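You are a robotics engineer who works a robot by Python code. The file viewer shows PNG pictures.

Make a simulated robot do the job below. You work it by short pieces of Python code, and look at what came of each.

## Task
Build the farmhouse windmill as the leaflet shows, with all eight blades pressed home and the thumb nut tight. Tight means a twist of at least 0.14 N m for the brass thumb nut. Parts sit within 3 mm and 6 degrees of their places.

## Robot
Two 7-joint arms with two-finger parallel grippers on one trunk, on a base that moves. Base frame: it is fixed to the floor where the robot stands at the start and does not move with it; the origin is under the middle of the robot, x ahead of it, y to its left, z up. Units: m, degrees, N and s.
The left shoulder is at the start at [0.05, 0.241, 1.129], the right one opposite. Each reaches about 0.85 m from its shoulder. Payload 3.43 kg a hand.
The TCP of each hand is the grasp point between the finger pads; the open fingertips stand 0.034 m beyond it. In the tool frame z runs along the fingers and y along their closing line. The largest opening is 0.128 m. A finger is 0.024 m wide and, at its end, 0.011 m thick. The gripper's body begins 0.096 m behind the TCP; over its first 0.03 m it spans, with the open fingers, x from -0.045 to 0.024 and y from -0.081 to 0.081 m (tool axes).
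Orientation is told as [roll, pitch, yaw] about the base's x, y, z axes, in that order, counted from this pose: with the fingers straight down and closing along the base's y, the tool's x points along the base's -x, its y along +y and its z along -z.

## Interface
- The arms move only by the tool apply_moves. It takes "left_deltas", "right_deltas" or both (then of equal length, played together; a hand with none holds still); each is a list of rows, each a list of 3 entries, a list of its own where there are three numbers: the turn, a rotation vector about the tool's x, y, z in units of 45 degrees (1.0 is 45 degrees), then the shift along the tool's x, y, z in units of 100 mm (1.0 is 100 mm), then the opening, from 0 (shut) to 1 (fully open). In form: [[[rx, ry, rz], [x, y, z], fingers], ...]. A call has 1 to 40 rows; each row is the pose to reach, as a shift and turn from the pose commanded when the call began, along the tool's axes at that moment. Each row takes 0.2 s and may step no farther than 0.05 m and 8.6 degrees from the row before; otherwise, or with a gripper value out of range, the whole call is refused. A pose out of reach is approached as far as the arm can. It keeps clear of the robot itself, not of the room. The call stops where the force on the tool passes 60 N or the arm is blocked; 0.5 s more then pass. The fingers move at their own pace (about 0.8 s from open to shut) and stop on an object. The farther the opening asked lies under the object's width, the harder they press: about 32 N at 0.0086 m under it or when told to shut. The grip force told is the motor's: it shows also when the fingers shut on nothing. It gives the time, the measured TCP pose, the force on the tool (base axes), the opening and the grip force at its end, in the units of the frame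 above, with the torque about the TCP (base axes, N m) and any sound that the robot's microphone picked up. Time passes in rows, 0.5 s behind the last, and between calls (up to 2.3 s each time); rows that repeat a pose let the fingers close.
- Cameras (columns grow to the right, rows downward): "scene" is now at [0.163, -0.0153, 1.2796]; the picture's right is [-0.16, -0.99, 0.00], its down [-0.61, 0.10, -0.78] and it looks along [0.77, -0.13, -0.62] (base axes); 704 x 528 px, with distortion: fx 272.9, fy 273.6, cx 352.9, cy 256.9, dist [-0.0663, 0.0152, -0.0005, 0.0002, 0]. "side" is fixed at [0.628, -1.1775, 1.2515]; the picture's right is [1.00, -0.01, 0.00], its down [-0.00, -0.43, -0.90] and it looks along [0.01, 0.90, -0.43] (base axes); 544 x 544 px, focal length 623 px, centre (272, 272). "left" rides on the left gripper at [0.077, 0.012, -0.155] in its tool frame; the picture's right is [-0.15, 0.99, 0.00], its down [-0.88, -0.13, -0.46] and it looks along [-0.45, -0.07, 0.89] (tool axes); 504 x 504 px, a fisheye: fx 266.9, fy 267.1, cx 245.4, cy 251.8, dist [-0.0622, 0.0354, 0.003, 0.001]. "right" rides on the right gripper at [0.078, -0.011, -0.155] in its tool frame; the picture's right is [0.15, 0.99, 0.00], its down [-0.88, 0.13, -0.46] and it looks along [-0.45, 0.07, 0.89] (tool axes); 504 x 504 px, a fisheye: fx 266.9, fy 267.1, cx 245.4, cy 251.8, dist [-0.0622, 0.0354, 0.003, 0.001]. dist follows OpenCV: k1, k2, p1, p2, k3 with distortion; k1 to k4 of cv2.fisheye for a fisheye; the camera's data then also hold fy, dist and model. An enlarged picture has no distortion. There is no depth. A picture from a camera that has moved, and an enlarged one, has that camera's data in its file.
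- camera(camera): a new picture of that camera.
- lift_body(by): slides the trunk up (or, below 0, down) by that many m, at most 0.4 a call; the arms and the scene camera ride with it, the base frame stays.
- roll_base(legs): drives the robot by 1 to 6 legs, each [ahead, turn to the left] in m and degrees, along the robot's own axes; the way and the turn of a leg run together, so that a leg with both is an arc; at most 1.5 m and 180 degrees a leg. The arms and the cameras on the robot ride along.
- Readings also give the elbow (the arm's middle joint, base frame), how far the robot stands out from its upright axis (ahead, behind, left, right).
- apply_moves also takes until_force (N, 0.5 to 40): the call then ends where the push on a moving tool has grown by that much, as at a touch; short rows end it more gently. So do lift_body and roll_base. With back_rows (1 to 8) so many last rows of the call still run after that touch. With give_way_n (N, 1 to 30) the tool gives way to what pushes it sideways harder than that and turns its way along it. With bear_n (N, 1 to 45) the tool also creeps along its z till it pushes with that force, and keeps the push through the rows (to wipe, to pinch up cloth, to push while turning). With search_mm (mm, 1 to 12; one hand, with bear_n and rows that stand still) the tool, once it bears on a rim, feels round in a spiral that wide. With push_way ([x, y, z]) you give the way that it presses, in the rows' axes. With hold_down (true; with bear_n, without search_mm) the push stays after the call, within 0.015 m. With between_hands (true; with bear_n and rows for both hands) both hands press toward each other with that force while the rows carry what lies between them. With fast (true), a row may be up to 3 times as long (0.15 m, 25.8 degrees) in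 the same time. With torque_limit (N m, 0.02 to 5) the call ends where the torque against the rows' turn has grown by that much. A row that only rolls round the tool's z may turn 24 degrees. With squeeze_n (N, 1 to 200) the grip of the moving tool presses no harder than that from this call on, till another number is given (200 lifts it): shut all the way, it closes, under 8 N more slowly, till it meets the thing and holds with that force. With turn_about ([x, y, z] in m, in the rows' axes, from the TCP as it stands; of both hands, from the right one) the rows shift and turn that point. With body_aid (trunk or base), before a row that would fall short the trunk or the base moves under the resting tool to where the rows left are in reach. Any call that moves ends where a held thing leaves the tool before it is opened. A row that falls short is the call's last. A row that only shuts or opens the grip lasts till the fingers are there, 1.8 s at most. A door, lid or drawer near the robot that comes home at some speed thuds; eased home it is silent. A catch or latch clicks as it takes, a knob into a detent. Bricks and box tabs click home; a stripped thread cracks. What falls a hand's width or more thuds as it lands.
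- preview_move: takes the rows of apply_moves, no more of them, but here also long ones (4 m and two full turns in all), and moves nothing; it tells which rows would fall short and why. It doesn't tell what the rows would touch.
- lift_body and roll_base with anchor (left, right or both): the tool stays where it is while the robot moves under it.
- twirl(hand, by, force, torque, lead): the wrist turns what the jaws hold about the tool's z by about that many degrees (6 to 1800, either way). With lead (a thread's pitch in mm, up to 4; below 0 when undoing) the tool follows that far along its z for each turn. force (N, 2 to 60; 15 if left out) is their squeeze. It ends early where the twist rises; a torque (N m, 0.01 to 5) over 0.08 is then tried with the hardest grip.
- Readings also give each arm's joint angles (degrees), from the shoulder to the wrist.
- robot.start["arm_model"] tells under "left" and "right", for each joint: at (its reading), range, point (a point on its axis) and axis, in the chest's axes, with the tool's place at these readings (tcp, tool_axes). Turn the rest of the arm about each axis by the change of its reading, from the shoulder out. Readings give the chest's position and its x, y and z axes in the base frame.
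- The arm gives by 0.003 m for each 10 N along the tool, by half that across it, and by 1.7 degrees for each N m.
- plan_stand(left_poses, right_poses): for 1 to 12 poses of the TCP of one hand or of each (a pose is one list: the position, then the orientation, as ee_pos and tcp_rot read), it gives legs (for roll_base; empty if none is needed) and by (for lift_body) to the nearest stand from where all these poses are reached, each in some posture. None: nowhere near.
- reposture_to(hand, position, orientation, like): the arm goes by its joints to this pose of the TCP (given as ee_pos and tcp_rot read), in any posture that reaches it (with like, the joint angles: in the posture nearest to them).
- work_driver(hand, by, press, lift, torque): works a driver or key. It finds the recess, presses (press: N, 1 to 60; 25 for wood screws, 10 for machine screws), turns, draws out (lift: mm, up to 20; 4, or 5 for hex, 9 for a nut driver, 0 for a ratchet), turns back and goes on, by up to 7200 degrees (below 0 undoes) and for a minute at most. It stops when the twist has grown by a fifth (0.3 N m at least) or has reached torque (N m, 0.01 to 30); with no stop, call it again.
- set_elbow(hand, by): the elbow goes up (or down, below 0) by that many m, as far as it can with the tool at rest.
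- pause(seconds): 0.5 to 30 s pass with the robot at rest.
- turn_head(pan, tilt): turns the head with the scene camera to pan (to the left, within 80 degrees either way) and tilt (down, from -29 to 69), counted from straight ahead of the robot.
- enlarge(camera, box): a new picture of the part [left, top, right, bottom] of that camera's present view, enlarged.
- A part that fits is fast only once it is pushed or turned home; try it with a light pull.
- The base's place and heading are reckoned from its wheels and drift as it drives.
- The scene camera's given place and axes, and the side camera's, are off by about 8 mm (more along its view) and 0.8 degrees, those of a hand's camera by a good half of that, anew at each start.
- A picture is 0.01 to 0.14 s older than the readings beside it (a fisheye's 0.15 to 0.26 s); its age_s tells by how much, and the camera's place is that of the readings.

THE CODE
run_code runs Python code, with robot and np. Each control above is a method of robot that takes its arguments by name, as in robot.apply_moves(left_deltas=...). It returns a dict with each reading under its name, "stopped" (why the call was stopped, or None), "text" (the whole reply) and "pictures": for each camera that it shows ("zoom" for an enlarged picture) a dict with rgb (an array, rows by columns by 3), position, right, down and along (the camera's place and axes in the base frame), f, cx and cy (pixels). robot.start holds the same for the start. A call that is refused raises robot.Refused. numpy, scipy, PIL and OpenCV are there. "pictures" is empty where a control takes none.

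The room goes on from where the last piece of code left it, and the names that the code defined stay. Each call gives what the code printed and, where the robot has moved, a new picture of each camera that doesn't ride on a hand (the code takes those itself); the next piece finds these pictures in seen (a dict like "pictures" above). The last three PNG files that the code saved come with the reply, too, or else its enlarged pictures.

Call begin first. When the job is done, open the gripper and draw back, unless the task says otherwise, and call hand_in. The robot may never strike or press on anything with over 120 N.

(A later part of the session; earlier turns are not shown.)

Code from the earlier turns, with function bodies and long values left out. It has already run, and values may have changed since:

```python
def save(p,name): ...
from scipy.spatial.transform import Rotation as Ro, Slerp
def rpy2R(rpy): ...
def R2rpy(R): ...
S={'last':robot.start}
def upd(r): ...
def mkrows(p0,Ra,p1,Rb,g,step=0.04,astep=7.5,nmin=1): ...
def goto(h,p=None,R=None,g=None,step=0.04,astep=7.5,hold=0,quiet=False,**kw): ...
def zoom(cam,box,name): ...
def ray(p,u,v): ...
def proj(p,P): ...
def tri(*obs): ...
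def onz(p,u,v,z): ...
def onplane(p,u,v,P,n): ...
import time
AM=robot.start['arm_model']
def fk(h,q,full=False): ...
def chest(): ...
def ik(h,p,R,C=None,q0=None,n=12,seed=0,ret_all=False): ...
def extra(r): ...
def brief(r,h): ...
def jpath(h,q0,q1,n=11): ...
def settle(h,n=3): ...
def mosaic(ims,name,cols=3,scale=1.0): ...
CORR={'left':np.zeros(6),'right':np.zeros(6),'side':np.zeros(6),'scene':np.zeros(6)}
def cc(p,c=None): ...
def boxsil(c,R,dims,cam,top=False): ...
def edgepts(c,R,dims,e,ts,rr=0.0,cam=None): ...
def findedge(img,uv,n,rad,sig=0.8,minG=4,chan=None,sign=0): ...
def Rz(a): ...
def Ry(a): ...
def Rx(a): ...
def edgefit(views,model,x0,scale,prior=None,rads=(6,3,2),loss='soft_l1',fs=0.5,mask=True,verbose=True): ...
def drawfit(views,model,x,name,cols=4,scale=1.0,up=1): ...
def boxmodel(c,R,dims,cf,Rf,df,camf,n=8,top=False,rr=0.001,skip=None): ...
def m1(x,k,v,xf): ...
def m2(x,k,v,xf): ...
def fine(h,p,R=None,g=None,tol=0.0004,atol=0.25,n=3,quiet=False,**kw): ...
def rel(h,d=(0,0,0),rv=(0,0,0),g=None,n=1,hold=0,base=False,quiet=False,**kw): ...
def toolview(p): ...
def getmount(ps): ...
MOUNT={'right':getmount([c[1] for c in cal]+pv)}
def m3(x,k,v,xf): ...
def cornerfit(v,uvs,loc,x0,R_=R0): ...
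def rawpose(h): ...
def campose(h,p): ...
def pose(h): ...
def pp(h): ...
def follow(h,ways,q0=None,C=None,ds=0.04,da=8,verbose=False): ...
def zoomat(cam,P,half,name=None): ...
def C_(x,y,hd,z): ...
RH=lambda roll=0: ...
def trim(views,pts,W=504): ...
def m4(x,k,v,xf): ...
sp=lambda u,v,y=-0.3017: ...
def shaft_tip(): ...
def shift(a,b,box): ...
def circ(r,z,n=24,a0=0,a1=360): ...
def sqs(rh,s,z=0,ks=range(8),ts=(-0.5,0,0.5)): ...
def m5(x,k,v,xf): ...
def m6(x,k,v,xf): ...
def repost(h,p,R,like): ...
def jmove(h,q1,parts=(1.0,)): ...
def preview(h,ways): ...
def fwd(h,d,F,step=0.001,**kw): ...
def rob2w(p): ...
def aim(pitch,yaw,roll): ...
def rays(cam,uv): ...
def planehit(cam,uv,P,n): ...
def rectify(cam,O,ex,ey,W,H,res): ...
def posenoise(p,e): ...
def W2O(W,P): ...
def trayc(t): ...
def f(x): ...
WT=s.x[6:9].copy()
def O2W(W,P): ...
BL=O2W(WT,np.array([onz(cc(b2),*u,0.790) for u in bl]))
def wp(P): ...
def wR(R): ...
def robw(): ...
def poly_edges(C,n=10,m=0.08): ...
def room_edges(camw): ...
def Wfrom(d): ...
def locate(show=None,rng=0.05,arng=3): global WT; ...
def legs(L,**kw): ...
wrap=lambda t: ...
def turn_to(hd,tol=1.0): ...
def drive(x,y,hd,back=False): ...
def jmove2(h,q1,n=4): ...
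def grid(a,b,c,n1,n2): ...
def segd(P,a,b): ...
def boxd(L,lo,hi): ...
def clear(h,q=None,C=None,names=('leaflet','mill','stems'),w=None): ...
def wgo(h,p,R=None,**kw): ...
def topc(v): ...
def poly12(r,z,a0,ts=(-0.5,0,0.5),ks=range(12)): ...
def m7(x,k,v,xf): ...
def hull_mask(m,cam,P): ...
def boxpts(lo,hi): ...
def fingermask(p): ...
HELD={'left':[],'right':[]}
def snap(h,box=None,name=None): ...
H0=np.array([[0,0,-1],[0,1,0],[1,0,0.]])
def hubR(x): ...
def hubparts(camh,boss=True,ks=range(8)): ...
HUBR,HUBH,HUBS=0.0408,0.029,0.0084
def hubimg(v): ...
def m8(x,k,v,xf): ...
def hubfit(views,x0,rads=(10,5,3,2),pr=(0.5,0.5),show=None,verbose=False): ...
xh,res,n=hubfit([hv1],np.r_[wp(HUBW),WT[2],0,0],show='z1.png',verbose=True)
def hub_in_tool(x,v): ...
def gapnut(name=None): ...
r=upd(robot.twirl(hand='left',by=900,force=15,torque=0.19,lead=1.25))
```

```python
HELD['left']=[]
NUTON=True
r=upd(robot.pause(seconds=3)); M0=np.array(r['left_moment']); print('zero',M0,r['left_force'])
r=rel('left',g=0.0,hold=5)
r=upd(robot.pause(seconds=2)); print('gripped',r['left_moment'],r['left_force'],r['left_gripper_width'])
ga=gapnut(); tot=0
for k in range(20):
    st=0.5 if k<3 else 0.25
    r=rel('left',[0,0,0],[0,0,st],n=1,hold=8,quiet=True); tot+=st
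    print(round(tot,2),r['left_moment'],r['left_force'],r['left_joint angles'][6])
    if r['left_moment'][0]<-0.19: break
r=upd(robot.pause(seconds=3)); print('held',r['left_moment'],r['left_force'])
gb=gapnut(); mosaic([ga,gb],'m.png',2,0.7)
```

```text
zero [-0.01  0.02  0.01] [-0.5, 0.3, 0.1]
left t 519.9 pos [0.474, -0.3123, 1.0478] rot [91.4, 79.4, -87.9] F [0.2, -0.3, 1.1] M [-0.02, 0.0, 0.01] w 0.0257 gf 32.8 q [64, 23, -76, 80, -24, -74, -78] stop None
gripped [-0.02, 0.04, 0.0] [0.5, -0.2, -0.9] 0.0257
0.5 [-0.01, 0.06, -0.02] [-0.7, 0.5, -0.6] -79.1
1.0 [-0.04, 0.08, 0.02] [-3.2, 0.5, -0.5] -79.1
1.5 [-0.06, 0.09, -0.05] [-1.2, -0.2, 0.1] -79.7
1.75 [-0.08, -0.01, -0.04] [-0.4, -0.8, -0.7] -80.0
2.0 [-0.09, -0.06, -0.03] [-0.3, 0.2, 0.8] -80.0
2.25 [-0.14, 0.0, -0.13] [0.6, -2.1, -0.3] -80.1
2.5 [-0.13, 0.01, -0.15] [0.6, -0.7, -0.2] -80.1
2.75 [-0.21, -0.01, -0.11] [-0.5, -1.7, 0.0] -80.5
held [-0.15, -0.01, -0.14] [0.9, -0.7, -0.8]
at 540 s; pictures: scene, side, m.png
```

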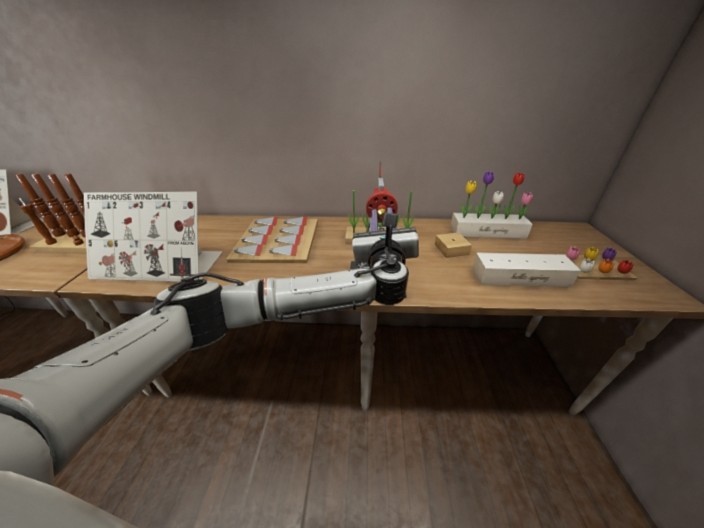

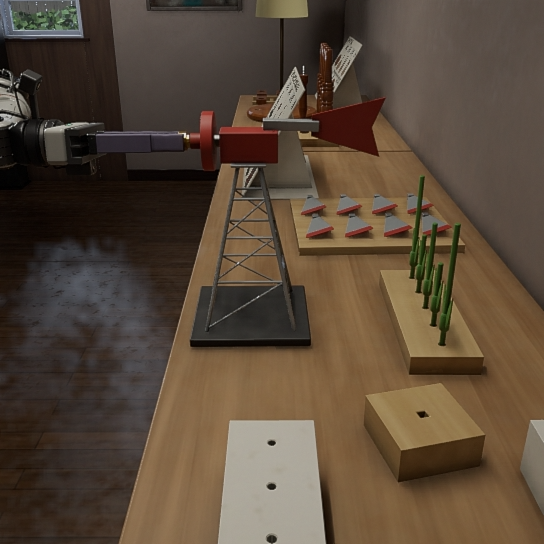

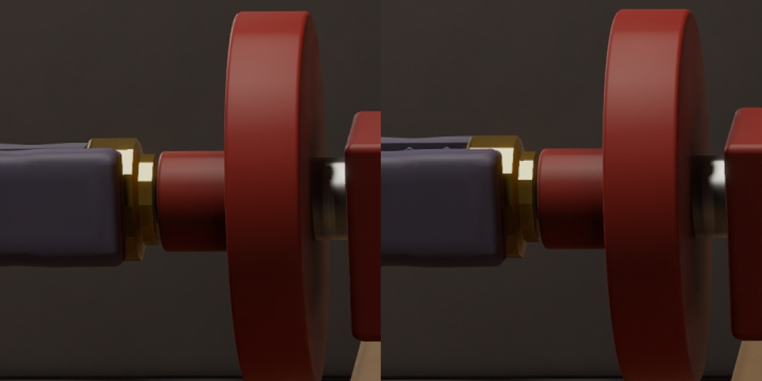

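```python
def meanFM(h,n=6):
    F=[];M=[]
    for i in range(n):
        r=upd(robot.pause(seconds=0.5)); F.append(r[h+'_force']); M.append(r[h+'_moment'])
    return np.mean(F,0),np.mean(M,0)
for k in range(14):
    F,M=meanFM('left'); print(round(tot,2),np.round(M,3),np.round(F,1))
    if M[0]<-0.205: break
    r=rel('left',[0,0,0],[0,0,0.3],n=1,hold=1,quiet=True); tot+=0.3
r=rel('left',[0,0,0],[0,0,-1.5],n=3,hold=1)
r=rel('left',g=0.36,hold=4)
F,M=meanFM('left'); print('free',np.round(M,3),np.round(F,1))
```

```text
2.75 [-0.185 -0.023 -0.13 ] [ 0.1 -1.9  0. ]
3.05 [-0.152 -0.008 -0.113] [ 0.2 -1.1  0.1]
3.35 [-0.143 -0.013  0.002] [-1.6 -0.2  0.7]
3.65 [-0.172 -0.005  0.003] [-0.2 -0.8  0.2]
3.95 [-0.172  0.008 -0.007] [ 0.1 -0.4  0.1]
4.25 [-0.185 -0.025  0.015] [ 0.5 -0.3  1.2]
4.55 [-0.217 -0.002  0.008] [-0.1 -0.5  0.5]
left t 565.2 pos [0.4746, -0.3119, 1.0473] rot [92.4, 82.4, -87.0] F [0.4, 0.7, 0.4] M [-0.08, -0.03, -0.01] w 0.0257 gf 31.9 q [65, 24, -76, 80, -24, -74, -81] stop None
left t 566.8 pos [0.4736, -0.3136, 1.0475] rot [92.4, 82.4, -86.9] F [0.3, -0.3, 0.1] M [0.02, 0.01, 0.01] w 0.0456 gf 0.1 q [65, 23, -76, 80, -24, -74, -81] stop None
free [-0.002 -0.003 -0.002] [0.  0.4 0.2]
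at 570 s; pictures: scene, side
```

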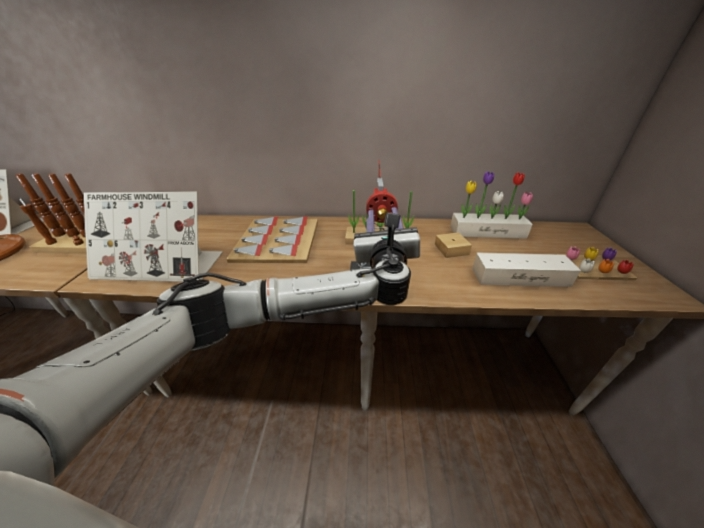

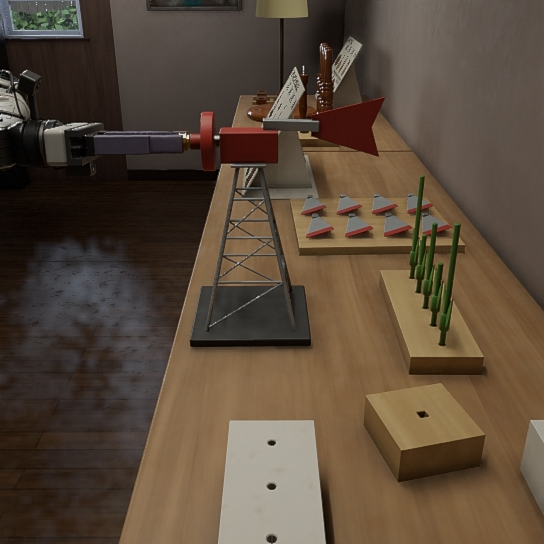

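```python
r=rel('left',[0,0,-0.05],n=5,hold=1)
fo=[]
for g in (0.8,0.5,0.15):
    r=rel('left',g=g,hold=5,quiet=True); fo.append(snap('left',[150,150,340,320])); print(fo[-1]['gw'])
mosaic(fo,'m.png',3)
print(fo[0]['f'])
```

```text
left t 571.2 pos [0.4229, -0.3115, 1.0484] rot [92.4, 82.4, -87.0] F [-0.8, -0.7, -0.1] M [0.0, 0.03, -0.02] w 0.0456 gf 0.0 q [62, 26, -77, 92, -25, -83, -83] stop None
0.1025
0.0645
0.0191
631.1
at 577 s; pictures: scene, side, m.png
```

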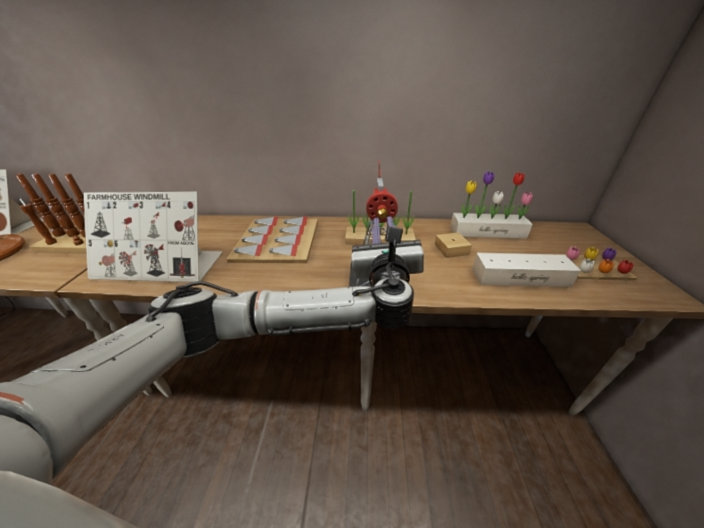

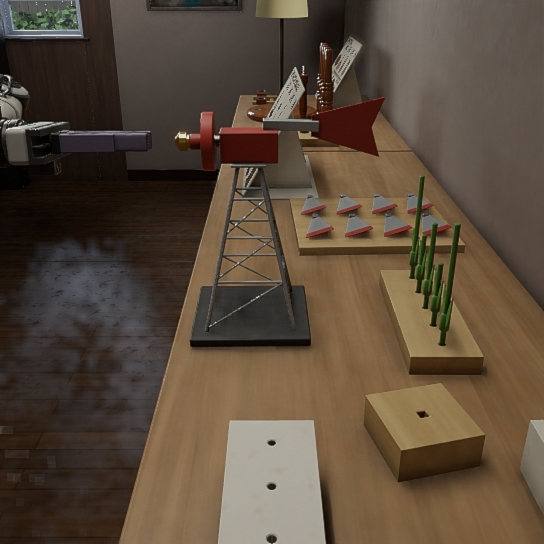

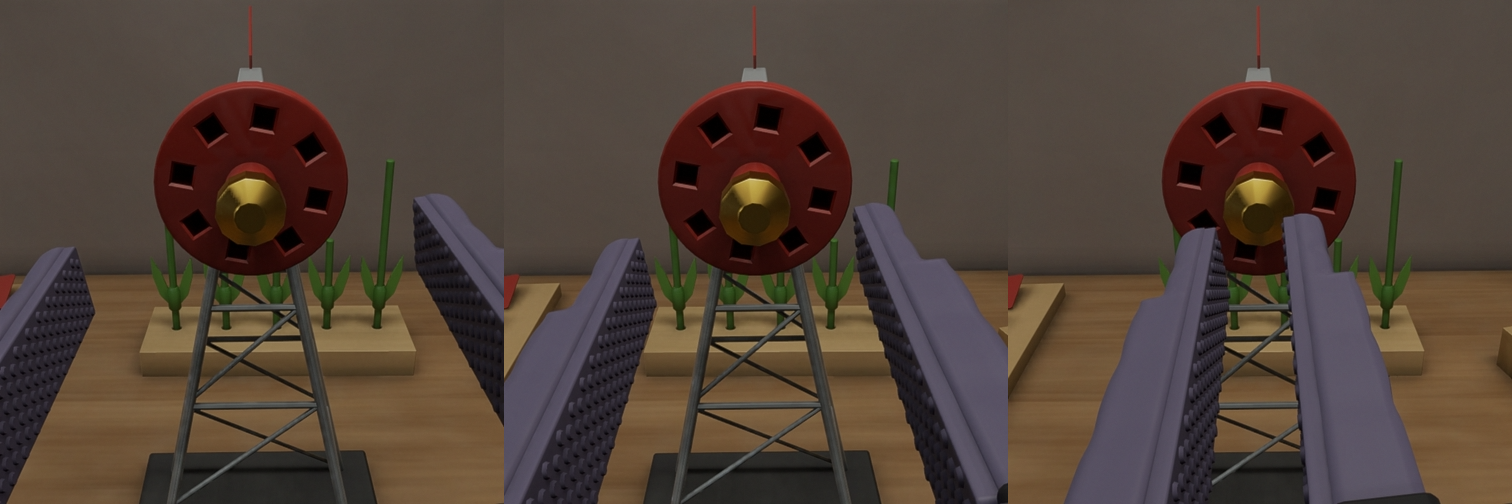

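```python
fc=[[(75,247),(414,198)],[(639.5-504,238),(854.5-504,207)],[(1217-1008,227),(1284.5-1008,217)]]
for v,c in zip(fo,fc):
    P=planehit(cc(toolview(v)),np.array(c),np.array([0,0,0.034]),np.array([0,0,1.]))*1000; print(v['gw'],np.round(P,2).tolist(),np.round(P[1,1]-P[0,1],2))
hv5=zoomat('left',xh[:3],55)
def m9(x,k,v,xf):
    global HUBR,HUBH,HUBS
    HUBH,HUBS=x[6],x[7]; return m8(x,k,v,xf)
x9=edgefit([hubimg(hv5)],m9,np.r_[xh[:3],0.85,0,-11,0.029,0.0084],[1e-3]*3+[1]*3+[1e-3]*2,rads=(10,5,3,2),prior=lambda x:np.array([(x[3]-0.85)*.3,x[4]*.3])); print(np.round(x9,5))
print(np.round(hub_in_tool(x9,hv5)[0]*1000,1))
s1=snap('side',[135,95,235,195],'z1.png')
```

```text
0.1025 [[11.47, -51.18, 34.0], [11.56, 50.9, 34.0]] 102.08
0.0645 [[11.57, -32.39, 34.0], [11.6, 32.35, 34.0]] 64.74
0.0191 [[11.7, -9.89, 34.0], [11.8, 10.44, 34.0]] 20.33
rad 10 n [110] med|res| 0.11
rad 5 n [111] med|res| 0.1
rad 3 n [111] med|res| 0.1
rad 2 n [111] med|res| 0.1
[ 5.375300e-01 -3.114800e-01  1.046250e+00  7.472800e-01 -6.582900e-01
 -1.189066e+01  2.906000e-02  8.350000e-03]
[ -2.9   0.3 114.3]
at 577 s; pictures: z1.png
```

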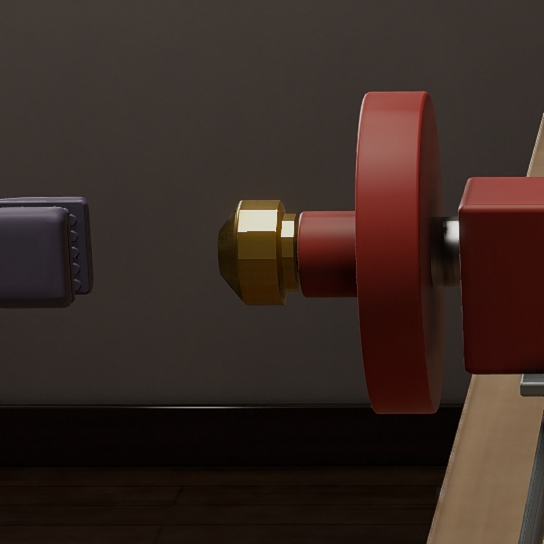

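```python
CORR['left'][:3]+=MOUNT['left'][1].T@np.array([1.4,0.25,-3.85]); print(CORR['left'])
HUBH,HUBS=0.02906,0.00835
xh,res,n=hubfit([hv5],x9[:6],rads=(5,3,2)); c,R=hub_in_tool(xh,hv5); print(np.round(xh,4),np.round(c*1000,1))
r=rel('left',g=0.78,hold=5)
r=rel('left',[c[0],c[1],c[2]-0.025],n=10,hold=2)
r=rel('left',g=0.0,hold=8,squeeze_n=6)
r=rel('left',[0,0,0],[0,0,6],n=6,hold=1,torque_limit=0.06)
F,M=meanFM('left',4); print(np.round(F,1),np.round(M,3))
hv6=snap('left',[150,150,340,320],'z1.png')
```

```text
[ 2.09516106 -3.96107293  6.92644407 -0.18153831 -0.0444228   0.24191566]
[  0.5337  -0.3116   1.0477   0.7435  -0.6648 -11.8923] [ -1.5   0.6 110.4]
left t 579.4 pos [0.4235, -0.3139, 1.0485] rot [92.4, 82.4, -86.9] F [0.1, 0.5, 0.7] M [0.01, 0.0, 0.0] w 0.0993 gf 0.1 q [62, 26, -77, 92, -25, -83, -83] stop None
left t 581.9 pos [0.5089, -0.3135, 1.0474] rot [92.4, 82.4, -86.9] F [-0.7, -0.6, -0.3] M [-0.03, -0.03, -0.01] w 0.0993 gf 0.0 q [66, 21, -75, 70, -24, -67, -80] stop None
left t 585.5 pos [0.5107, -0.3135, 1.048] rot [91.8, 82.3, -87.4] F [-0.5, 0.4, -0.1] M [0.03, 0.03, 0.04] w 0.0815 gf 4.0 q [66, 21, -75, 70, -24, -67, -80] stop None
left t 587.0 pos [0.5094, -0.3132, 1.0467] rot [111.9, 88.0, -67.3] F [0.6, 0.8, 1.3] M [-0.01, -0.1, 0.0] w 0.0815 gf 3.6 q [68, 21, -78, 70, -23, -68, -84] stop None
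[ 0.2 -0.   2.9] [ 0.    -0.08   0.028]
at 589 s; pictures: scene, side, z1.png
```

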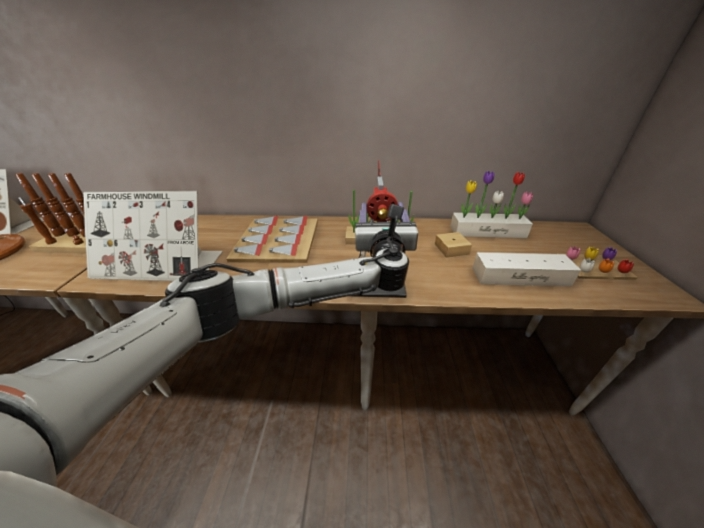

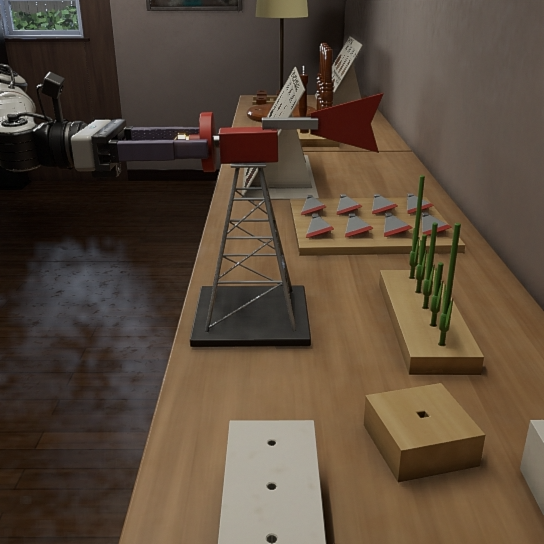

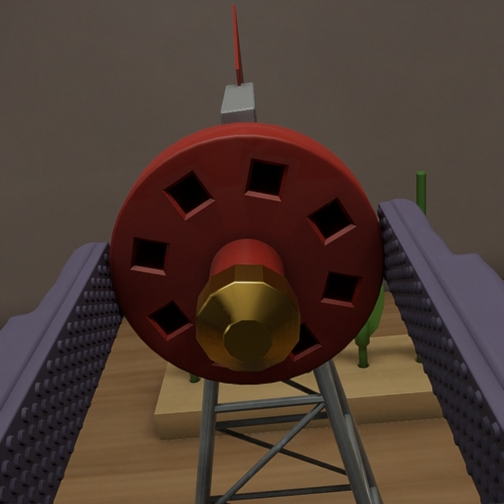

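```python
r=rel('left',[0,0,0.0012],base=True,n=2,hold=1)
r=rel('left',[0,0,0],[0,0,-18],n=9,hold=1,torque_limit=0.06)
r=rel('left',g=0.78,hold=5,squeeze_n=200)
r=rel('left',[0,0,-0.09],n=6,hold=2)
hv5=zoomat('left',xh[:3],55,'z1.png')
xh,res,n=hubfit([hv5],np.r_[xh[:3],0.85,0,0]); print(np.round(xh,4),res,n,O2W(WT,xh[:3]))
s1=snap('side',[160,95,260,195],'z2.png')
```

```text
left t 590.0 pos [0.5104, -0.3138, 1.047] rot [104.0, 88.2, -75.3] F [0.0, -1.0, 0.1] M [0.0, 0.05, -0.03] w 0.0815 gf 3.1 q [68, 21, -78, 70, -22, -68, -84] stop None
left t 592.1 pos [0.5102, -0.3133, 1.0471] rot [91.0, 70.4, -88.4] F [0.4, 0.1, -0.2] M [-0.02, 0.01, 0.01] w 0.0815 gf 3.6 q [65, 21, -73, 71, -25, -67, -69] stop None
left t 593.7 pos [0.5101, -0.3133, 1.0471] rot [91.0, 70.4, -88.4] F [0.2, -0.4, 0.3] M [0.02, -0.02, 0.0] w 0.0994 gf 0.1 q [65, 21, -73, 71, -25, -67, -69] stop None
left t 595.4 pos [0.4197, -0.3129, 1.0486] rot [91.0, 70.4, -88.4] F [0.3, -0.1, 0.5] M [0.03, 0.01, -0.02] w 0.0994 gf 0.1 q [60, 25, -74, 93, -27, -83, -74] stop None
[ 0.5347 -0.3111  1.0475  0.7554 -0.6182  0.7122] 0.12682021480965947 143 [[ 0.53833307 -0.30087992  1.04754532]]
at 595 s; pictures: scene, side, z1.png, z2.png
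```

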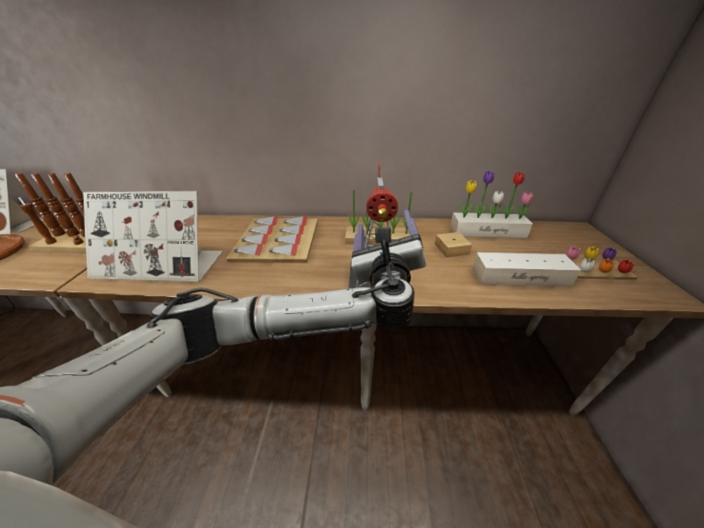

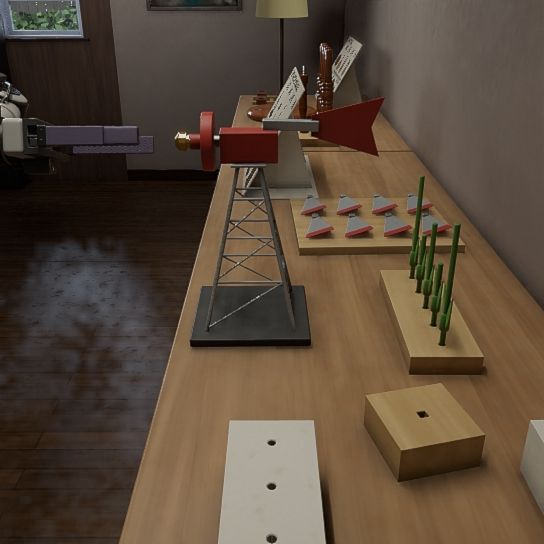

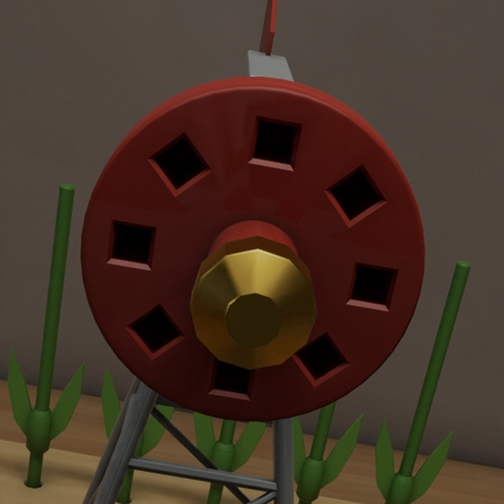

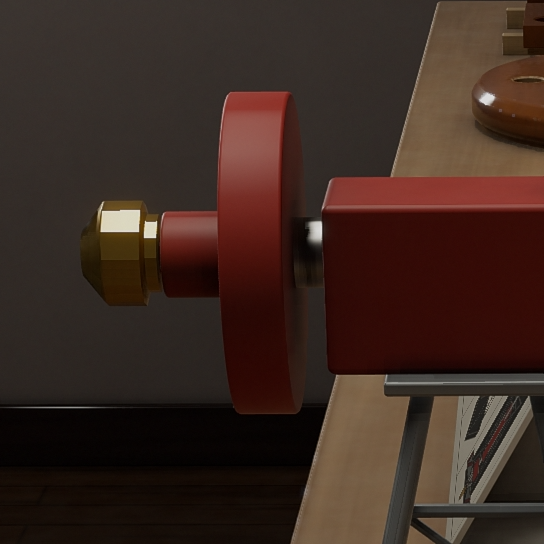

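```python
HUBW=O2W(WT,xh[:3])[0]
_K={}
for h in('left','right'):
    m=AM[h]; ax=np.array(m['axis']); ax/=np.linalg.norm(ax,axis=1)[:,None]
    K=np.array([[[0,-a[2],a[1]],[a[2],0,-a[0]],[-a[1],a[0],0]] for a in ax]); _K[h]=(K,K@K,np.array(m['point']),np.array(m['at']),np.array(m['tcp']),np.array(m['tool_axes']).T)
def fk(h,q,full=False):
    K,K2,pt,at,tcp,ta=_K[h]; a=np.radians(np.asarray(q,float)-at)
    Rs=np.eye(3)+np.sin(a)[:,None,None]*K+(1-np.cos(a))[:,None,None]*K2
    R=np.eye(3);t=np.zeros(3);pts=[]
    for i in range(7):
        pts.append(R@pt[i]+t); t=t+R@(pt[i]-Rs[i]@pt[i]); R=R@Rs[i]
    return (R@tcp+t,R@ta,pts) if full else (R@tcp+t,R@ta)
BETA=30.
def gripT(beta=None,s=0.012):
    """blade frame (x outward, z up from block top centre) in the tool frame"""
    b=np.radians(BETA if beta is None else beta)
    rr=np.array([np.cos(b),0,np.sin(b)]); hh=np.array([np.sin(b),0,-np.cos(b)]); R=np.stack([rr,np.cross(hh,rr),hh],1)
    E=np.array([s-0.012,0,0.034]); return E-0.0033*rr-0.0003*hh,R
def tool_for(pb,Rb,G=None):
    g,Rg=gripT() if G is None else G; R=Rb@Rg.T; return pb-R@g,R
RB=Rz(-90+1.67)
BLW=BL.copy(); BLW[:,2]=0.792; BLW[:,0]-=0.003
qs=[110,40,-110,95,100,-70,130]
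t=time.time()
for i,sts in ((4,[(0.08,-0.12,-15),(0.1,-0.2,-20),(0.12,-0.05,-20)]),(5,[(0.16,-0.15,-20),(0.18,-0.05,-20)]),(6,[(0.22,-0.1,-25),(0.24,0,-25)]),(7,[(0.25,-0.03,-30),(0.25,0.1,-30)]),(3,[(0.25,0.15,-30),(0.25,0.25,-30)]),(2,[(0.25,0.15,-25),(0.25,0.25,-25)]),(1,[(0.25,0.2,-25),(0.25,0.3,-25)])):
    p,R=tool_for(BLW[i],RB)
    for st in sts:
        for zc in (1.15,1.225):
            C=C_(*st,zc)
            o=follow('left',[(p+[0,0,0.15],R),(p,R)],q0=qs,C=C,ds=0.15,da=30)
            print(i,st,zc,o[-1],clear('left',o[-1][2],C,('leaflet','mill'),0.03))
print(time.time()-t)
```

```text
4 (0.08, -0.12, -15) 1.15 (np.float64(35.3), np.float64(0.0), array([  81,   52, -101,   51,  129,  -67,   94]), array([0.45, 0.27, 1.11])) {'leaflet': ('fore', 0.026), 'mill': ('cam', 0.292)}
4 (0.08, -0.12, -15) 1.225 (np.float64(32.2), np.float64(0.0), array([ 71,  45, -98,  39, 132, -64,  86]), array([0.46, 0.24, 1.15])) {'leaflet': ('fore', 0.03), 'mill': ('cam', 0.291)}
4 (0.1, -0.2, -20) 1.15 (np.float64(29.8), np.float64(0.0), array([  84,   68, -108,   56,  134,  -69,   85]), array([0.45, 0.23, 1.13])) {'leaflet': ('fore', 0.036), 'mill': ('upper', 0.254)}
4 (0.1, -0.2, -20) 1.225 (np.float64(23.2), np.float64(0.0), array([  71,   61, -105,   45,  141,  -65,   76]), array([0.46, 0.2 , 1.17])) {'leaflet': ('fore', 0.037), 'mill': ('upper', 0.261)}
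4 (0.12, -0.05, -20) 1.15 (np.float64(38.4), np.float64(0.0), array([  87,   64, -109,   78,  124,  -54,  110]), array([0.49, 0.36, 1.13])) {'leaflet': ('fore', 0.017), 'mill': ('cam', 0.29)}
4 (0.12, -0.05, -20) 1.225 (np.float64(36.4), np.float64(0.0), array([  76,   59, -107,   69,  128,  -48,  102]), array([0.5 , 0.34, 1.18])) {'leaflet': ('fore', 0.017), 'mill': ('cam', 0.296)}
5 (0.16, -0.15, -20) 1.15 (np.float64(31.8), np.float64(0.0), array([  82,   63, -105,   54,  132,  -67,   90]), array([0.53, 0.26, 1.12])) {'leaflet': ('fore', 0.022), 'mill': ('upper', 0.248)}
5 (0.16, -0.15, -20) 1.225 (np.float64(26.8), np.float64(0.0), array([  70,   56, -102,   43,  137,  -64,   81]), array([0.54, 0.23, 1.16])) {'leaflet': ('fore', 0.034), 'mill': ('upper', 0.261)}
5 (0.18, -0.05, -20) 1.15 (np.float64(38.6), np.float64(0.0), array([  85,   60, -106,   70,  125,  -57,  107]), array([0.56, 0.35, 1.13])) {'leaflet': ('fore', 0.005), 'mill': ('upper', 0.315)}
5 (0.18, -0.05, -20) 1.225 (np.float64(34.8), np.float64(0.0), array([  74,   55, -104,   62,  129,  -52,   99]), array([0.57, 0.32, 1.17])) {'leaflet': ('fore', 0.019), 'mill': ('fing', 0.32)}
6 (0.22, -0.1, -25) 1.15 (np.float64(31.6), np.float64(0.0), array([  83,   65, -106,   57,  132,  -64,   94]), array([0.62, 0.28, 1.13])) {'leaflet': ('fore', 0.015), 'mill': ('upper', 0.234)}
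6 (0.22, -0.1, -25) 1.225 (np.float64(26.0), np.float64(0.0), array([  71,   58, -103,   46,  138,  -60,   85]), array([0.63, 0.26, 1.16])) {'leaflet': ('fore', 0.041), 'mill': ('upper', 0.256)}
6 (0.24, 0, -25) 1.15 (np.float64(38.4), np.float64(0.0), array([  86,   61, -108,   71,  126,  -55,  111]), array([0.65, 0.37, 1.13])) {'leaflet': ('fore', 0.011), 'mill': ('upper', 0.317)}
6 (0.24, 0, -25) 1.225 (np.float64(34.8), np.float64(0.0), array([  74,   56, -105,   62,  129,  -50,  103]), array([0.66, 0.34, 1.17])) {'leaflet': ('fore', 0.03), 'mill': ('upper', 0.336)}
7 (0.25, -0.03, -30) 1.15 (np.float64(31.4), np.float64(0.0), array([  80,   59, -102,   46,  133,  -66,   96]), array([0.69, 0.29, 1.12])) {'leaflet': ('fore', 0.022), 'mill': ('upper', 0.269)}
7 (0.25, -0.03, -30) 1.225 (np.float64(26.3), np.float64(0.0), array([ 69,  51, -98,  32, 138, -64,  86]), array([0.7 , 0.25, 1.15])) {'leaflet': ('fore', 0.057), 'mill': ('upper', 0.29)}
7 (0.25, 0.1, -30) 1.15 (np.float64(37.9), np.float64(0.0), array([  81,   47, -100,   47,  126,  -60,  110]), array([0.71, 0.36, 1.11])) {'leaflet': ('upper', 0.017), 'mill': ('upper', 0.393)}
7 (0.25, 0.1, -30) 1.225 (np.float64(31.7), np.float64(0.0), array([ 71,  39, -96,  34, 130, -58, 100]), array([0.71, 0.32, 1.14])) {'leaflet': ('fore', 0.044), 'mill': ('fing', 0.401)}
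3 (0.25, 0.15, -30) 1.15 (np.float64(34.0), np.float64(0.0), array([  81,   56, -102,   50,  130,  -62,  102]), array([0.7 , 0.46, 1.12])) {'leaflet': ('fore', 0.021), 'mill': ('upper', 0.442)}
3 (0.25, 0.15, -30) 1.225 (np.float64(29.5), np.float64(0.0), array([ 70,  49, -98,  37, 134, -60,  92]), array([0.7 , 0.42, 1.15])) {'leaflet': ('fore', 0.046), 'mill': ('upper', 0.457)}
3 (0.25, 0.25, -30) 1.15 (np.float64(38.7), np.float64(0.0), array([  81,   46, -100,   48,  125,  -59,  112]), array([0.71, 0.5 , 1.11])) {'leaflet': ('upper', 0.016), 'mill': ('fing', 0.523)}
3 (0.25, 0.25, -30) 1.225 (np.float64(32.6), np.float64(0.0), array([ 71,  39, -96,  35, 129, -57, 102]), array([0.71, 0.47, 1.14])) {'leaflet': ('fore', 0.043), 'mill': ('fing', 0.519)}
2 (0.25, 0.15, -25) 1.15 (np.float64(38.9), np.float64(0.0), array([  86,   62, -108,   76,  123,  -52,  115]), array([0.66, 0.52, 1.13])) {'leaflet': ('fore', 0.011), 'mill': ('upper', 0.458)}
2 (0.25, 0.15, -25) 1.225 (np.float64(37.1), np.float64(0.0), array([  75,   57, -106,   67,  127,  -47,  107]), array([0.66, 0.5 , 1.17])) {'leaflet': ('fore', 0.034), 'mill': ('upper', 0.473)}
2 (0.25, 0.25, -25) 1.15 (np.float64(39.8), np.float64(0.0), array([  85,   50, -106,   73,  118,  -49,  127]), array([0.69, 0.56, 1.13])) {'leaflet': ('fore', 0.016), 'mill': ('fing', 0.482)}
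2 (0.25, 0.25, -25) 1.225 (np.float64(41.3), np.float64(0.0), array([  75,   45, -104,   65,  120,  -44,  120]), array([0.69, 0.54, 1.16])) {'leaflet': ('fore', 0.035), 'mill': ('fing', 0.474)}
1 (0.25, 0.2, -25) 1.15 (np.float64(30.8), np.float64(0.0), array([  91,   66, -114,   98,  109,  -43,  137]), array([0.64, 0.58, 1.14])) {'leaflet': ('fore', 0.001), 'mill': ('cam', 0.452)}
1 (0.25, 0.2, -25) 1.225 (np.float64(32.9), np.float64(0.0), array([  80,   61, -114,   91,  111,  -34,  130]), array([0.66, 0.56, 1.19])) {'leaflet': ('fore', 0.017), 'mill': ('cam', 0.449)}
1 (0.25, 0.3, -25) 1.15 (np.float64(18.7), np.float64(0.0), array([  90,   50, -112,   93,  104,  -40,  151]), array([0.69, 0.61, 1.14])) {'leaflet': ('fore', 0.008), 'mill': ('cam', 0.448)}
1 (0.25, 0.3, -25) 1.225 (np.float64(21.4), np.float64(0.0), array([  80,   46, -113,   85,  104,  -33,  145]), array([0.69, 0.59, 1.18])) {'leaflet': ('fore', 0.022), 'mill': ('cam', 0.452)}
9.08138132095337
at 595 s; pictures: none, as the robot has not moved
```

```python
BH=0.016
def hole_pose(c,Rh,th,lift):
    Rb=Rh@Rz(th); return c+Rb@np.array([HUBH,0,BH+lift]),Rb
for st in [(-0.27,-0.235,-20,1.18),(-0.2,-0.3,-15,1.18),(-0.2,-0.3,-15,1.10),(-0.15,-0.4,0,1.15)]:
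    C=C_(*st); print(st)
    for th in (180,225,135,270,0):
        p0,R=tool_for(*hole_pose(HUBW,H0,th,0.07)); p1,_=tool_for(*hole_pose(HUBW,H0,th,0.0))
        q=ik('left',p0,R,C=C,q0=[80,25,-100,90,0,-80,0],n=6,ret_all=True)
        q=[o for o in q if o[1][5]<0][:1] or q[:1]
        if not q: print(th,'none'); continue
        o=follow('left',[(p1,R)],q0=q[0][1],C=C); print('  ',th,q[0][1],o[-1],clear('left',o[-1][2],C,('mill',),0.015))
```

```text
(-0.27, -0.235, -20, 1.18)
   180 [ 66.  23. -62.  92.   9. -90.  70.] (np.float64(31.0), np.float64(0.0), array([ 70,  20, -61,  74,  11, -78,  66]), array([ 0.15, -0.04,  1.09])) {'mill': ('fing', 0.004)}
   225 [ 43.  23. -36. 102.   3. -66.  89.] (np.float64(44.0), np.float64(0.0), array([ 50,  21, -36,  85,   8, -56,  85]), array([ 0.11, -0.01,  1.  ])) {'mill': ('fing', 0.001)}
   135 [  80.   14.  -87.   77.   12. -104.   47.] (np.float64(18.1), np.float64(0.0), array([ 82,   9, -86,  57,  12, -89,  43]), array([ 0.16, -0.1 ,  1.14])) {'mill': ('fing', 0.007)}
   270 [ 28.  19. -25. 101.  -9. -34. 125.] (np.float64(42.2), np.float64(0.0), array([ 38,  19, -27,  84,  -4, -25, 124]), array([ 0.08, -0.  ,  0.96])) {'mill': ('fing', 0.002)}
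   0 [ 65.  21. -96.  75. -52. -90. -67.] (np.float64(30.2), np.float64(0.0), array([ 67,  15, -95,  54, -51, -79, -57]), array([ 0.14, -0.06,  1.06])) {'mill': ('fing', 0.007)}
(-0.2, -0.3, -15, 1.18)
   180 [ 61.  28. -61. 111.   9. -98.  70.] (np.float64(22.8), np.float64(0.0), array([ 64,  26, -60,  96,  11, -87,  66]), array([ 0.19, -0.03,  1.06])) {'mill': ('fing', 0.002)}
   225 [ 34.  26. -33. 118.   4. -71.  86.] (np.float64(33.1), np.float64(0.0), array([ 40,  25, -32, 103,   9, -62,  82]), array([ 0.13, -0.02,  0.97])) {'mill': ('fing', 0.001)}
   135 [ 100.   16. -113.   98.   37. -105.   71.] (np.float64(15.8), np.float64(0.0), array([  99,   15, -114,   84,   35,  -93,   64]), array([ 0.22, -0.1 ,  1.22])) {'mill': ('fing', 0.002)}
   270 [ 14.  13. -15. 117.   4. -36. 102.] (np.float64(34.5), np.float64(0.0), array([ 24,  15, -16, 101,  10, -31, 101]), array([ 0.07, -0.04,  0.91])) {'mill': ('fing', 0.003)}
   0 [ 62.  28. -98.  94. -57. -96. -73.] (np.float64(23.8), np.float64(0.0), array([ 64,  25, -95,  79, -55, -86, -65]), array([ 0.19, -0.04,  1.05])) {'mill': ('fing', 0.005)}
(-0.2, -0.3, -15, 1.1)
   180 [ 95.  33. -87. 110.  36. -94.  87.] (np.float64(26.5), np.float64(0.0), array([ 95,  31, -87,  95,  36, -83,  80]), array([ 0.21, -0.01,  1.12])) {'mill': ('fing', 0.003)}
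   225 [ 54.  34. -42. 120.  17. -80.  96.] (np.float64(31.6), np.float64(0.0), array([ 57,  32, -42, 104,  20, -69,  90]), array([0.18, 0.01, 0.97])) {'mill': ('fing', 0.001)}
   135 [ 105.   19. -104.   99.   39. -109.   61.] (np.float64(12.1), np.float64(0.0), array([ 104,   17, -106,   85,   37,  -97,   55]), array([ 0.21, -0.09,  1.17])) {'mill': ('fing', 0.002)}
   270 [ 36.  35. -35. 121.  -0. -49. 136.] (np.float64(30.2), np.float64(0.0), array([ 43,  34, -36, 106,   5, -40, 133]), array([0.14, 0.03, 0.92])) {'mill': ('fing', 0.006)}
   0 [  16.   -7.  -19.  104.  -99.  -30. -100.] (np.float64(18.0), np.float64(0.0), array([  27,   -3,  -18,   89, -100,  -31,  -90]), array([ 0.06, -0.14,  0.83])) {'mill': ('fing', 0.007)}
(-0.15, -0.4, 0, 1.15)
   180 [ 91.  34. -91. 118.  31. -85.  88.] (np.float64(33.5), np.float64(0.0), array([ 91,  30, -91, 102,  32, -74,  82]), array([ 0.18, -0.02,  1.15])) {'mill': ('fing', 0.004)}
   225 [ 42.  32. -40. 123.  19. -68.  86.] (np.float64(28.8), np.float64(0.0), array([ 48,  28, -41, 107,  23, -60,  80]), array([ 0.12, -0.03,  0.97])) {'mill': ('fing', 0.001)}
   135 [  81.   20.  -86.  109.   13. -112.   45.] (np.float64(9.5), np.float64(0.0), array([ 82,  17, -86,  94,  13, -99,  42]), array([ 0.2 , -0.09,  1.11])) {'mill': ('fing', 0.001)}
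   270 [ 28.  35. -36. 121.   7. -34. 128.] (np.float64(30.8), np.float64(0.0), array([ 39,  32, -40, 105,  13, -27, 125]), array([ 0.08, -0.01,  0.95])) {'mill': ('fing', 0.006)}
   0 [   9.   -0.  -27.  105. -108.  -26.  -81.] (np.float64(23.2), np.float64(0.0), array([  22,    1,  -27,   90, -109,  -28,  -73]), array([ 0.03, -0.16,  0.87])) {'mill': ('fing', 0.001)}
at 595 s; pictures: none, as the robot has not moved
```

```python
RPICK=tool_for(BLW[4],RB)[1]
def carry_pose():
    H=S['last']['robot x, y, heading'][2]; c,_=chest()
    p=rob2w([0.38,0.36,0]); p[2]=c[2]-0.075
    return p,Rz(H+15)@RPICK
def route(h,ways,quiet=True,**kw):
    for p,R in ways:
        r=goto(h,p,R,quiet=True,**kw)
        if r['stopped'] or extra(r): brief(r,h); raise RuntimeError('route')
    brief(r,h); return r
def trunk(z):
    d=z-S['last']['chest position'][2]
    if abs(d)>0.004: r=upd(robot.lift_body(by=float(d))); print('trunk',r['chest position'][2],r['stopped'],extra(r))
R6=tool_for(*hole_pose(HUBW,H0,180,0.07))[1]
ways=[(wp([0.37,-0.28,1.07]),wR(RH(70))),(wp([0.33,-0.2,1.09]),wR(R6)),carry_pose()]
_=follow('left',ways,verbose=True)
r=route('left',ways)
trunk(1.225)
STANDS={4:(0.08,-0.12,-15),5:(0.16,-0.13,-20),6:(0.22,-0.07,-25),7:(0.25,0.0,-30),3:(0.25,0.15,-30),2:(0.25,0.15,-25),1:(0.25,0.2,-25)}
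def look_room(show=None,**kw):
    X,Y,H=robw(); a=np.degrees(np.arctan2(-0.1-Y,0.72-X))-H; d=np.hypot(0.72-X-0.15,-0.1-Y)
    upd(robot.turn_head(pan=float(a),tilt=float(np.clip(np.degrees(np.arctan2(0.56,d)),30,55))))
    if not locate(show,**kw): raise RuntimeError('locate')
def go_pick(st):
    X,Y,H=robw(); a=np.degrees(np.arctan2(st[1]-Y,st[0]-X))
    if a>20 and st[0]>0.12:
        d=(st[0]-0.03)/np.cos(np.radians(st[2])); m=(0.03,st[1]-d*np.sin(np.radians(st[2])))
        drive(m[0],m[1],st[2]); look_room()
    drive(*st); look_room('z1.png')
go_pick(STANDS[4]); print(clear('left'))
```

```text
(np.float64(31.8), np.float64(0.0), array([ 39,  20, -50, 108, -40, -81,  -5]), array([ 0.07, -0.02,  0.96]))
(np.float64(10.9), np.float64(0.0), array([  35,   -2,  -13,  124,  -25, -104,   16]), array([ 0.03, -0.12,  0.94]))
(np.float64(0.0), np.float64(91.3), array([ 117,  -16,   94,  106, -107, -115,   20]), array([ 0.08, -0.2 ,  1.32]))
left t 607.1 pos [0.2019, -0.0375, 1.1041] rot [-0.2, 29.7, 87.4] F [-0.9, 0.1, -0.5] M [0.01, 0.03, -0.02] w 0.0994 gf 0.0 q [89, 88, -65, 106, 121, -94, 132] stop None
trunk 1.2238 None []
drove to [  0.077  -0.122 -16.21 ]
locate score 0.046 res 0.42 n 109/112 shift [-0.0063  0.0089  0.1538] robot [  0.084  -0.129 -16.363] OK
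{'leaflet': ('body', 0.224), 'mill': ('fing', 0.255), 'stems': ('fing', 0.416)}
at 617 s; pictures: scene, side, z1.png
```

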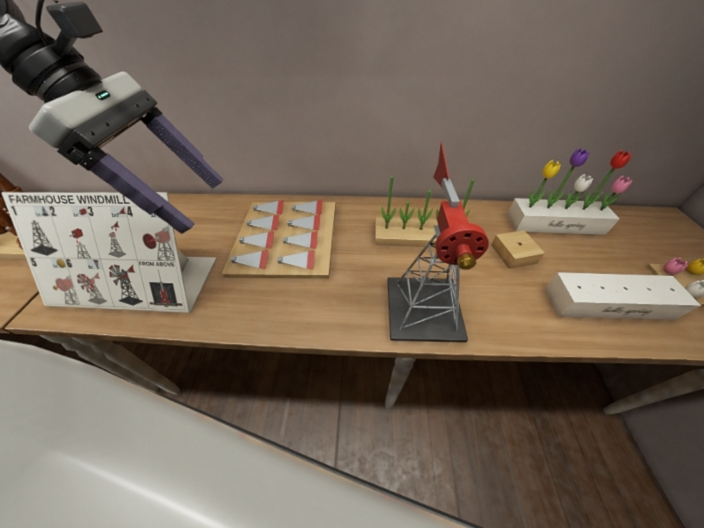

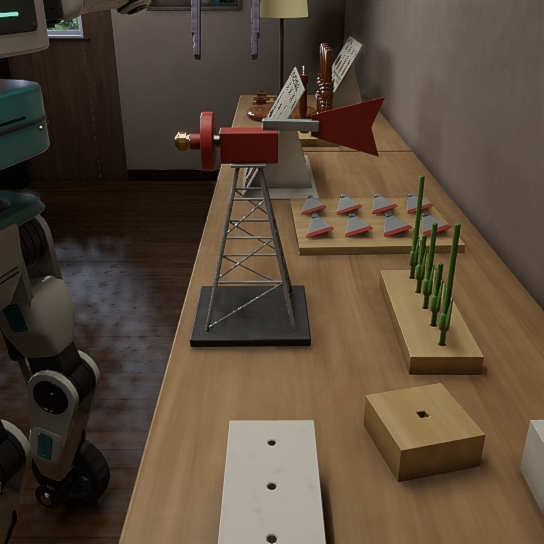

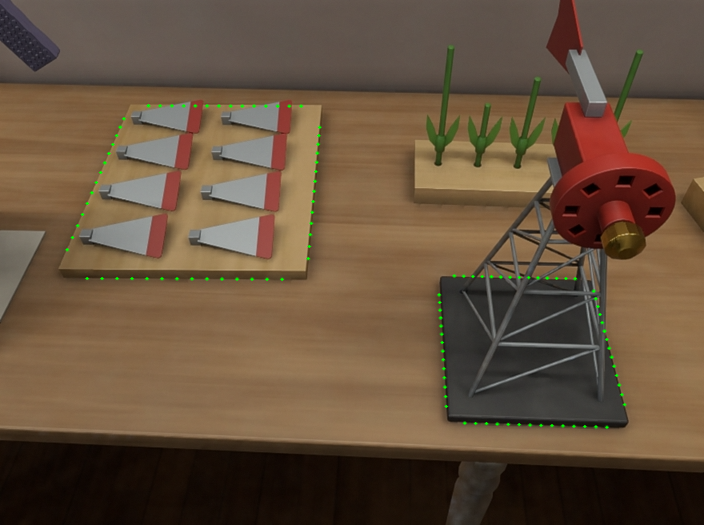

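```python
def worldC():
    c,Rc=chest(); return O2W(WT,c)[0],Rz(-WT[2])@Rc
def minclear(h,q=None,names=('leaflet','mill')):
    c=clear(h,q,worldC(),names); k=min(c,key=lambda k:c[k][1]); return c[k][1],k,c[k][0]
def gmove(p,R,h='left',chunk=0.07,need=0.022,names=('leaflet','mill'),g=None,hold=2,step=0.035,verbose=False):
    """guarded straight move to a base-frame pose"""
    p0,R_=pose(h); p=np.array(p,float); rv=Ro.from_matrix(R_.T@R).as_rotvec()
    n=int(max(1,np.ceil(np.linalg.norm(p-p0)/chunk),np.ceil(np.degrees(np.linalg.norm(rv))/35)))
    for k in range(1,n+1):
        pk=p0+(p-p0)*k/n; Rk=R_@Ro.from_rotvec(rv*k/n).as_matrix()
        for tr in range(3):
            o=follow(h,[(pk,Rk)],ds=0.1,da=40)[-1]; mc=minclear(h,o[2],names)
            if mc[0]>=need or mc[2] not in('fore','upper') or tr==2: break
            r=upd(robot.set_elbow(hand=h,by=0.04)); print('elbow up',r['left_elbow'],mc)
        if mc[0]<0.012: raise RuntimeError('too close %s'%(mc,))
        r=goto(h,pk,Rk,g=g,step=step,hold=hold if k==n else 0,quiet=True)
        if r['stopped'] or extra(r): brief(r,h); raise RuntimeError('gmove')
        if verbose: print(np.round(pk,3),mc,minclear(h,None,names))
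    print('at',np.round(pose(h)[0],4),'q',[int(x) for x in r[h+'_joint angles']],'clear',minclear(h,None,names)); return r
pb,Rb=wp(BLW[4]),wR(RB); pt,Rt=tool_for(pb,Rb)
gmove(pt+[0,-0.06,0.22],Rt,g=0.3,verbose=True)
gmove(pt+[0,0,0.04],Rt,verbose=True)
k0=zoomat('left',pb+Rb[:,0]*0.04,85,'z1.png')
```

```text
[0.581 0.097 1.121] (0.2, 'leaflet', 'body') (0.199, 'leaflet', 'body')
[0.627 0.08  1.095] (0.189, 'leaflet', 'body') (0.183, 'leaflet', 'body')
[0.673 0.063 1.068] (0.185, 'leaflet', 'body') (0.183, 'leaflet', 'body')
[0.719 0.045 1.042] (0.185, 'leaflet', 'wrist') (0.186, 'leaflet', 'wrist')
at [0.7203 0.0466 1.0421] q [86, 55, -78, 65, 110, -83, 117] clear (0.186, 'leaflet', 'wrist')
[0.72  0.066 0.982] (0.134, 'leaflet', 'wrist') (0.135, 'leaflet', 'wrist')
[0.72  0.086 0.922] (0.095, 'leaflet', 'wrist') (0.091, 'leaflet', 'wrist')
[0.719 0.105 0.862] (0.04, 'leaflet', 'fore') (0.041, 'leaflet', 'fore')
at [0.7219 0.1042 0.8614] q [65, 52, -77, 49, 114, -70, 94] clear (0.041, 'leaflet', 'fore')
at 623 s; pictures: scene, side, z1.png
```

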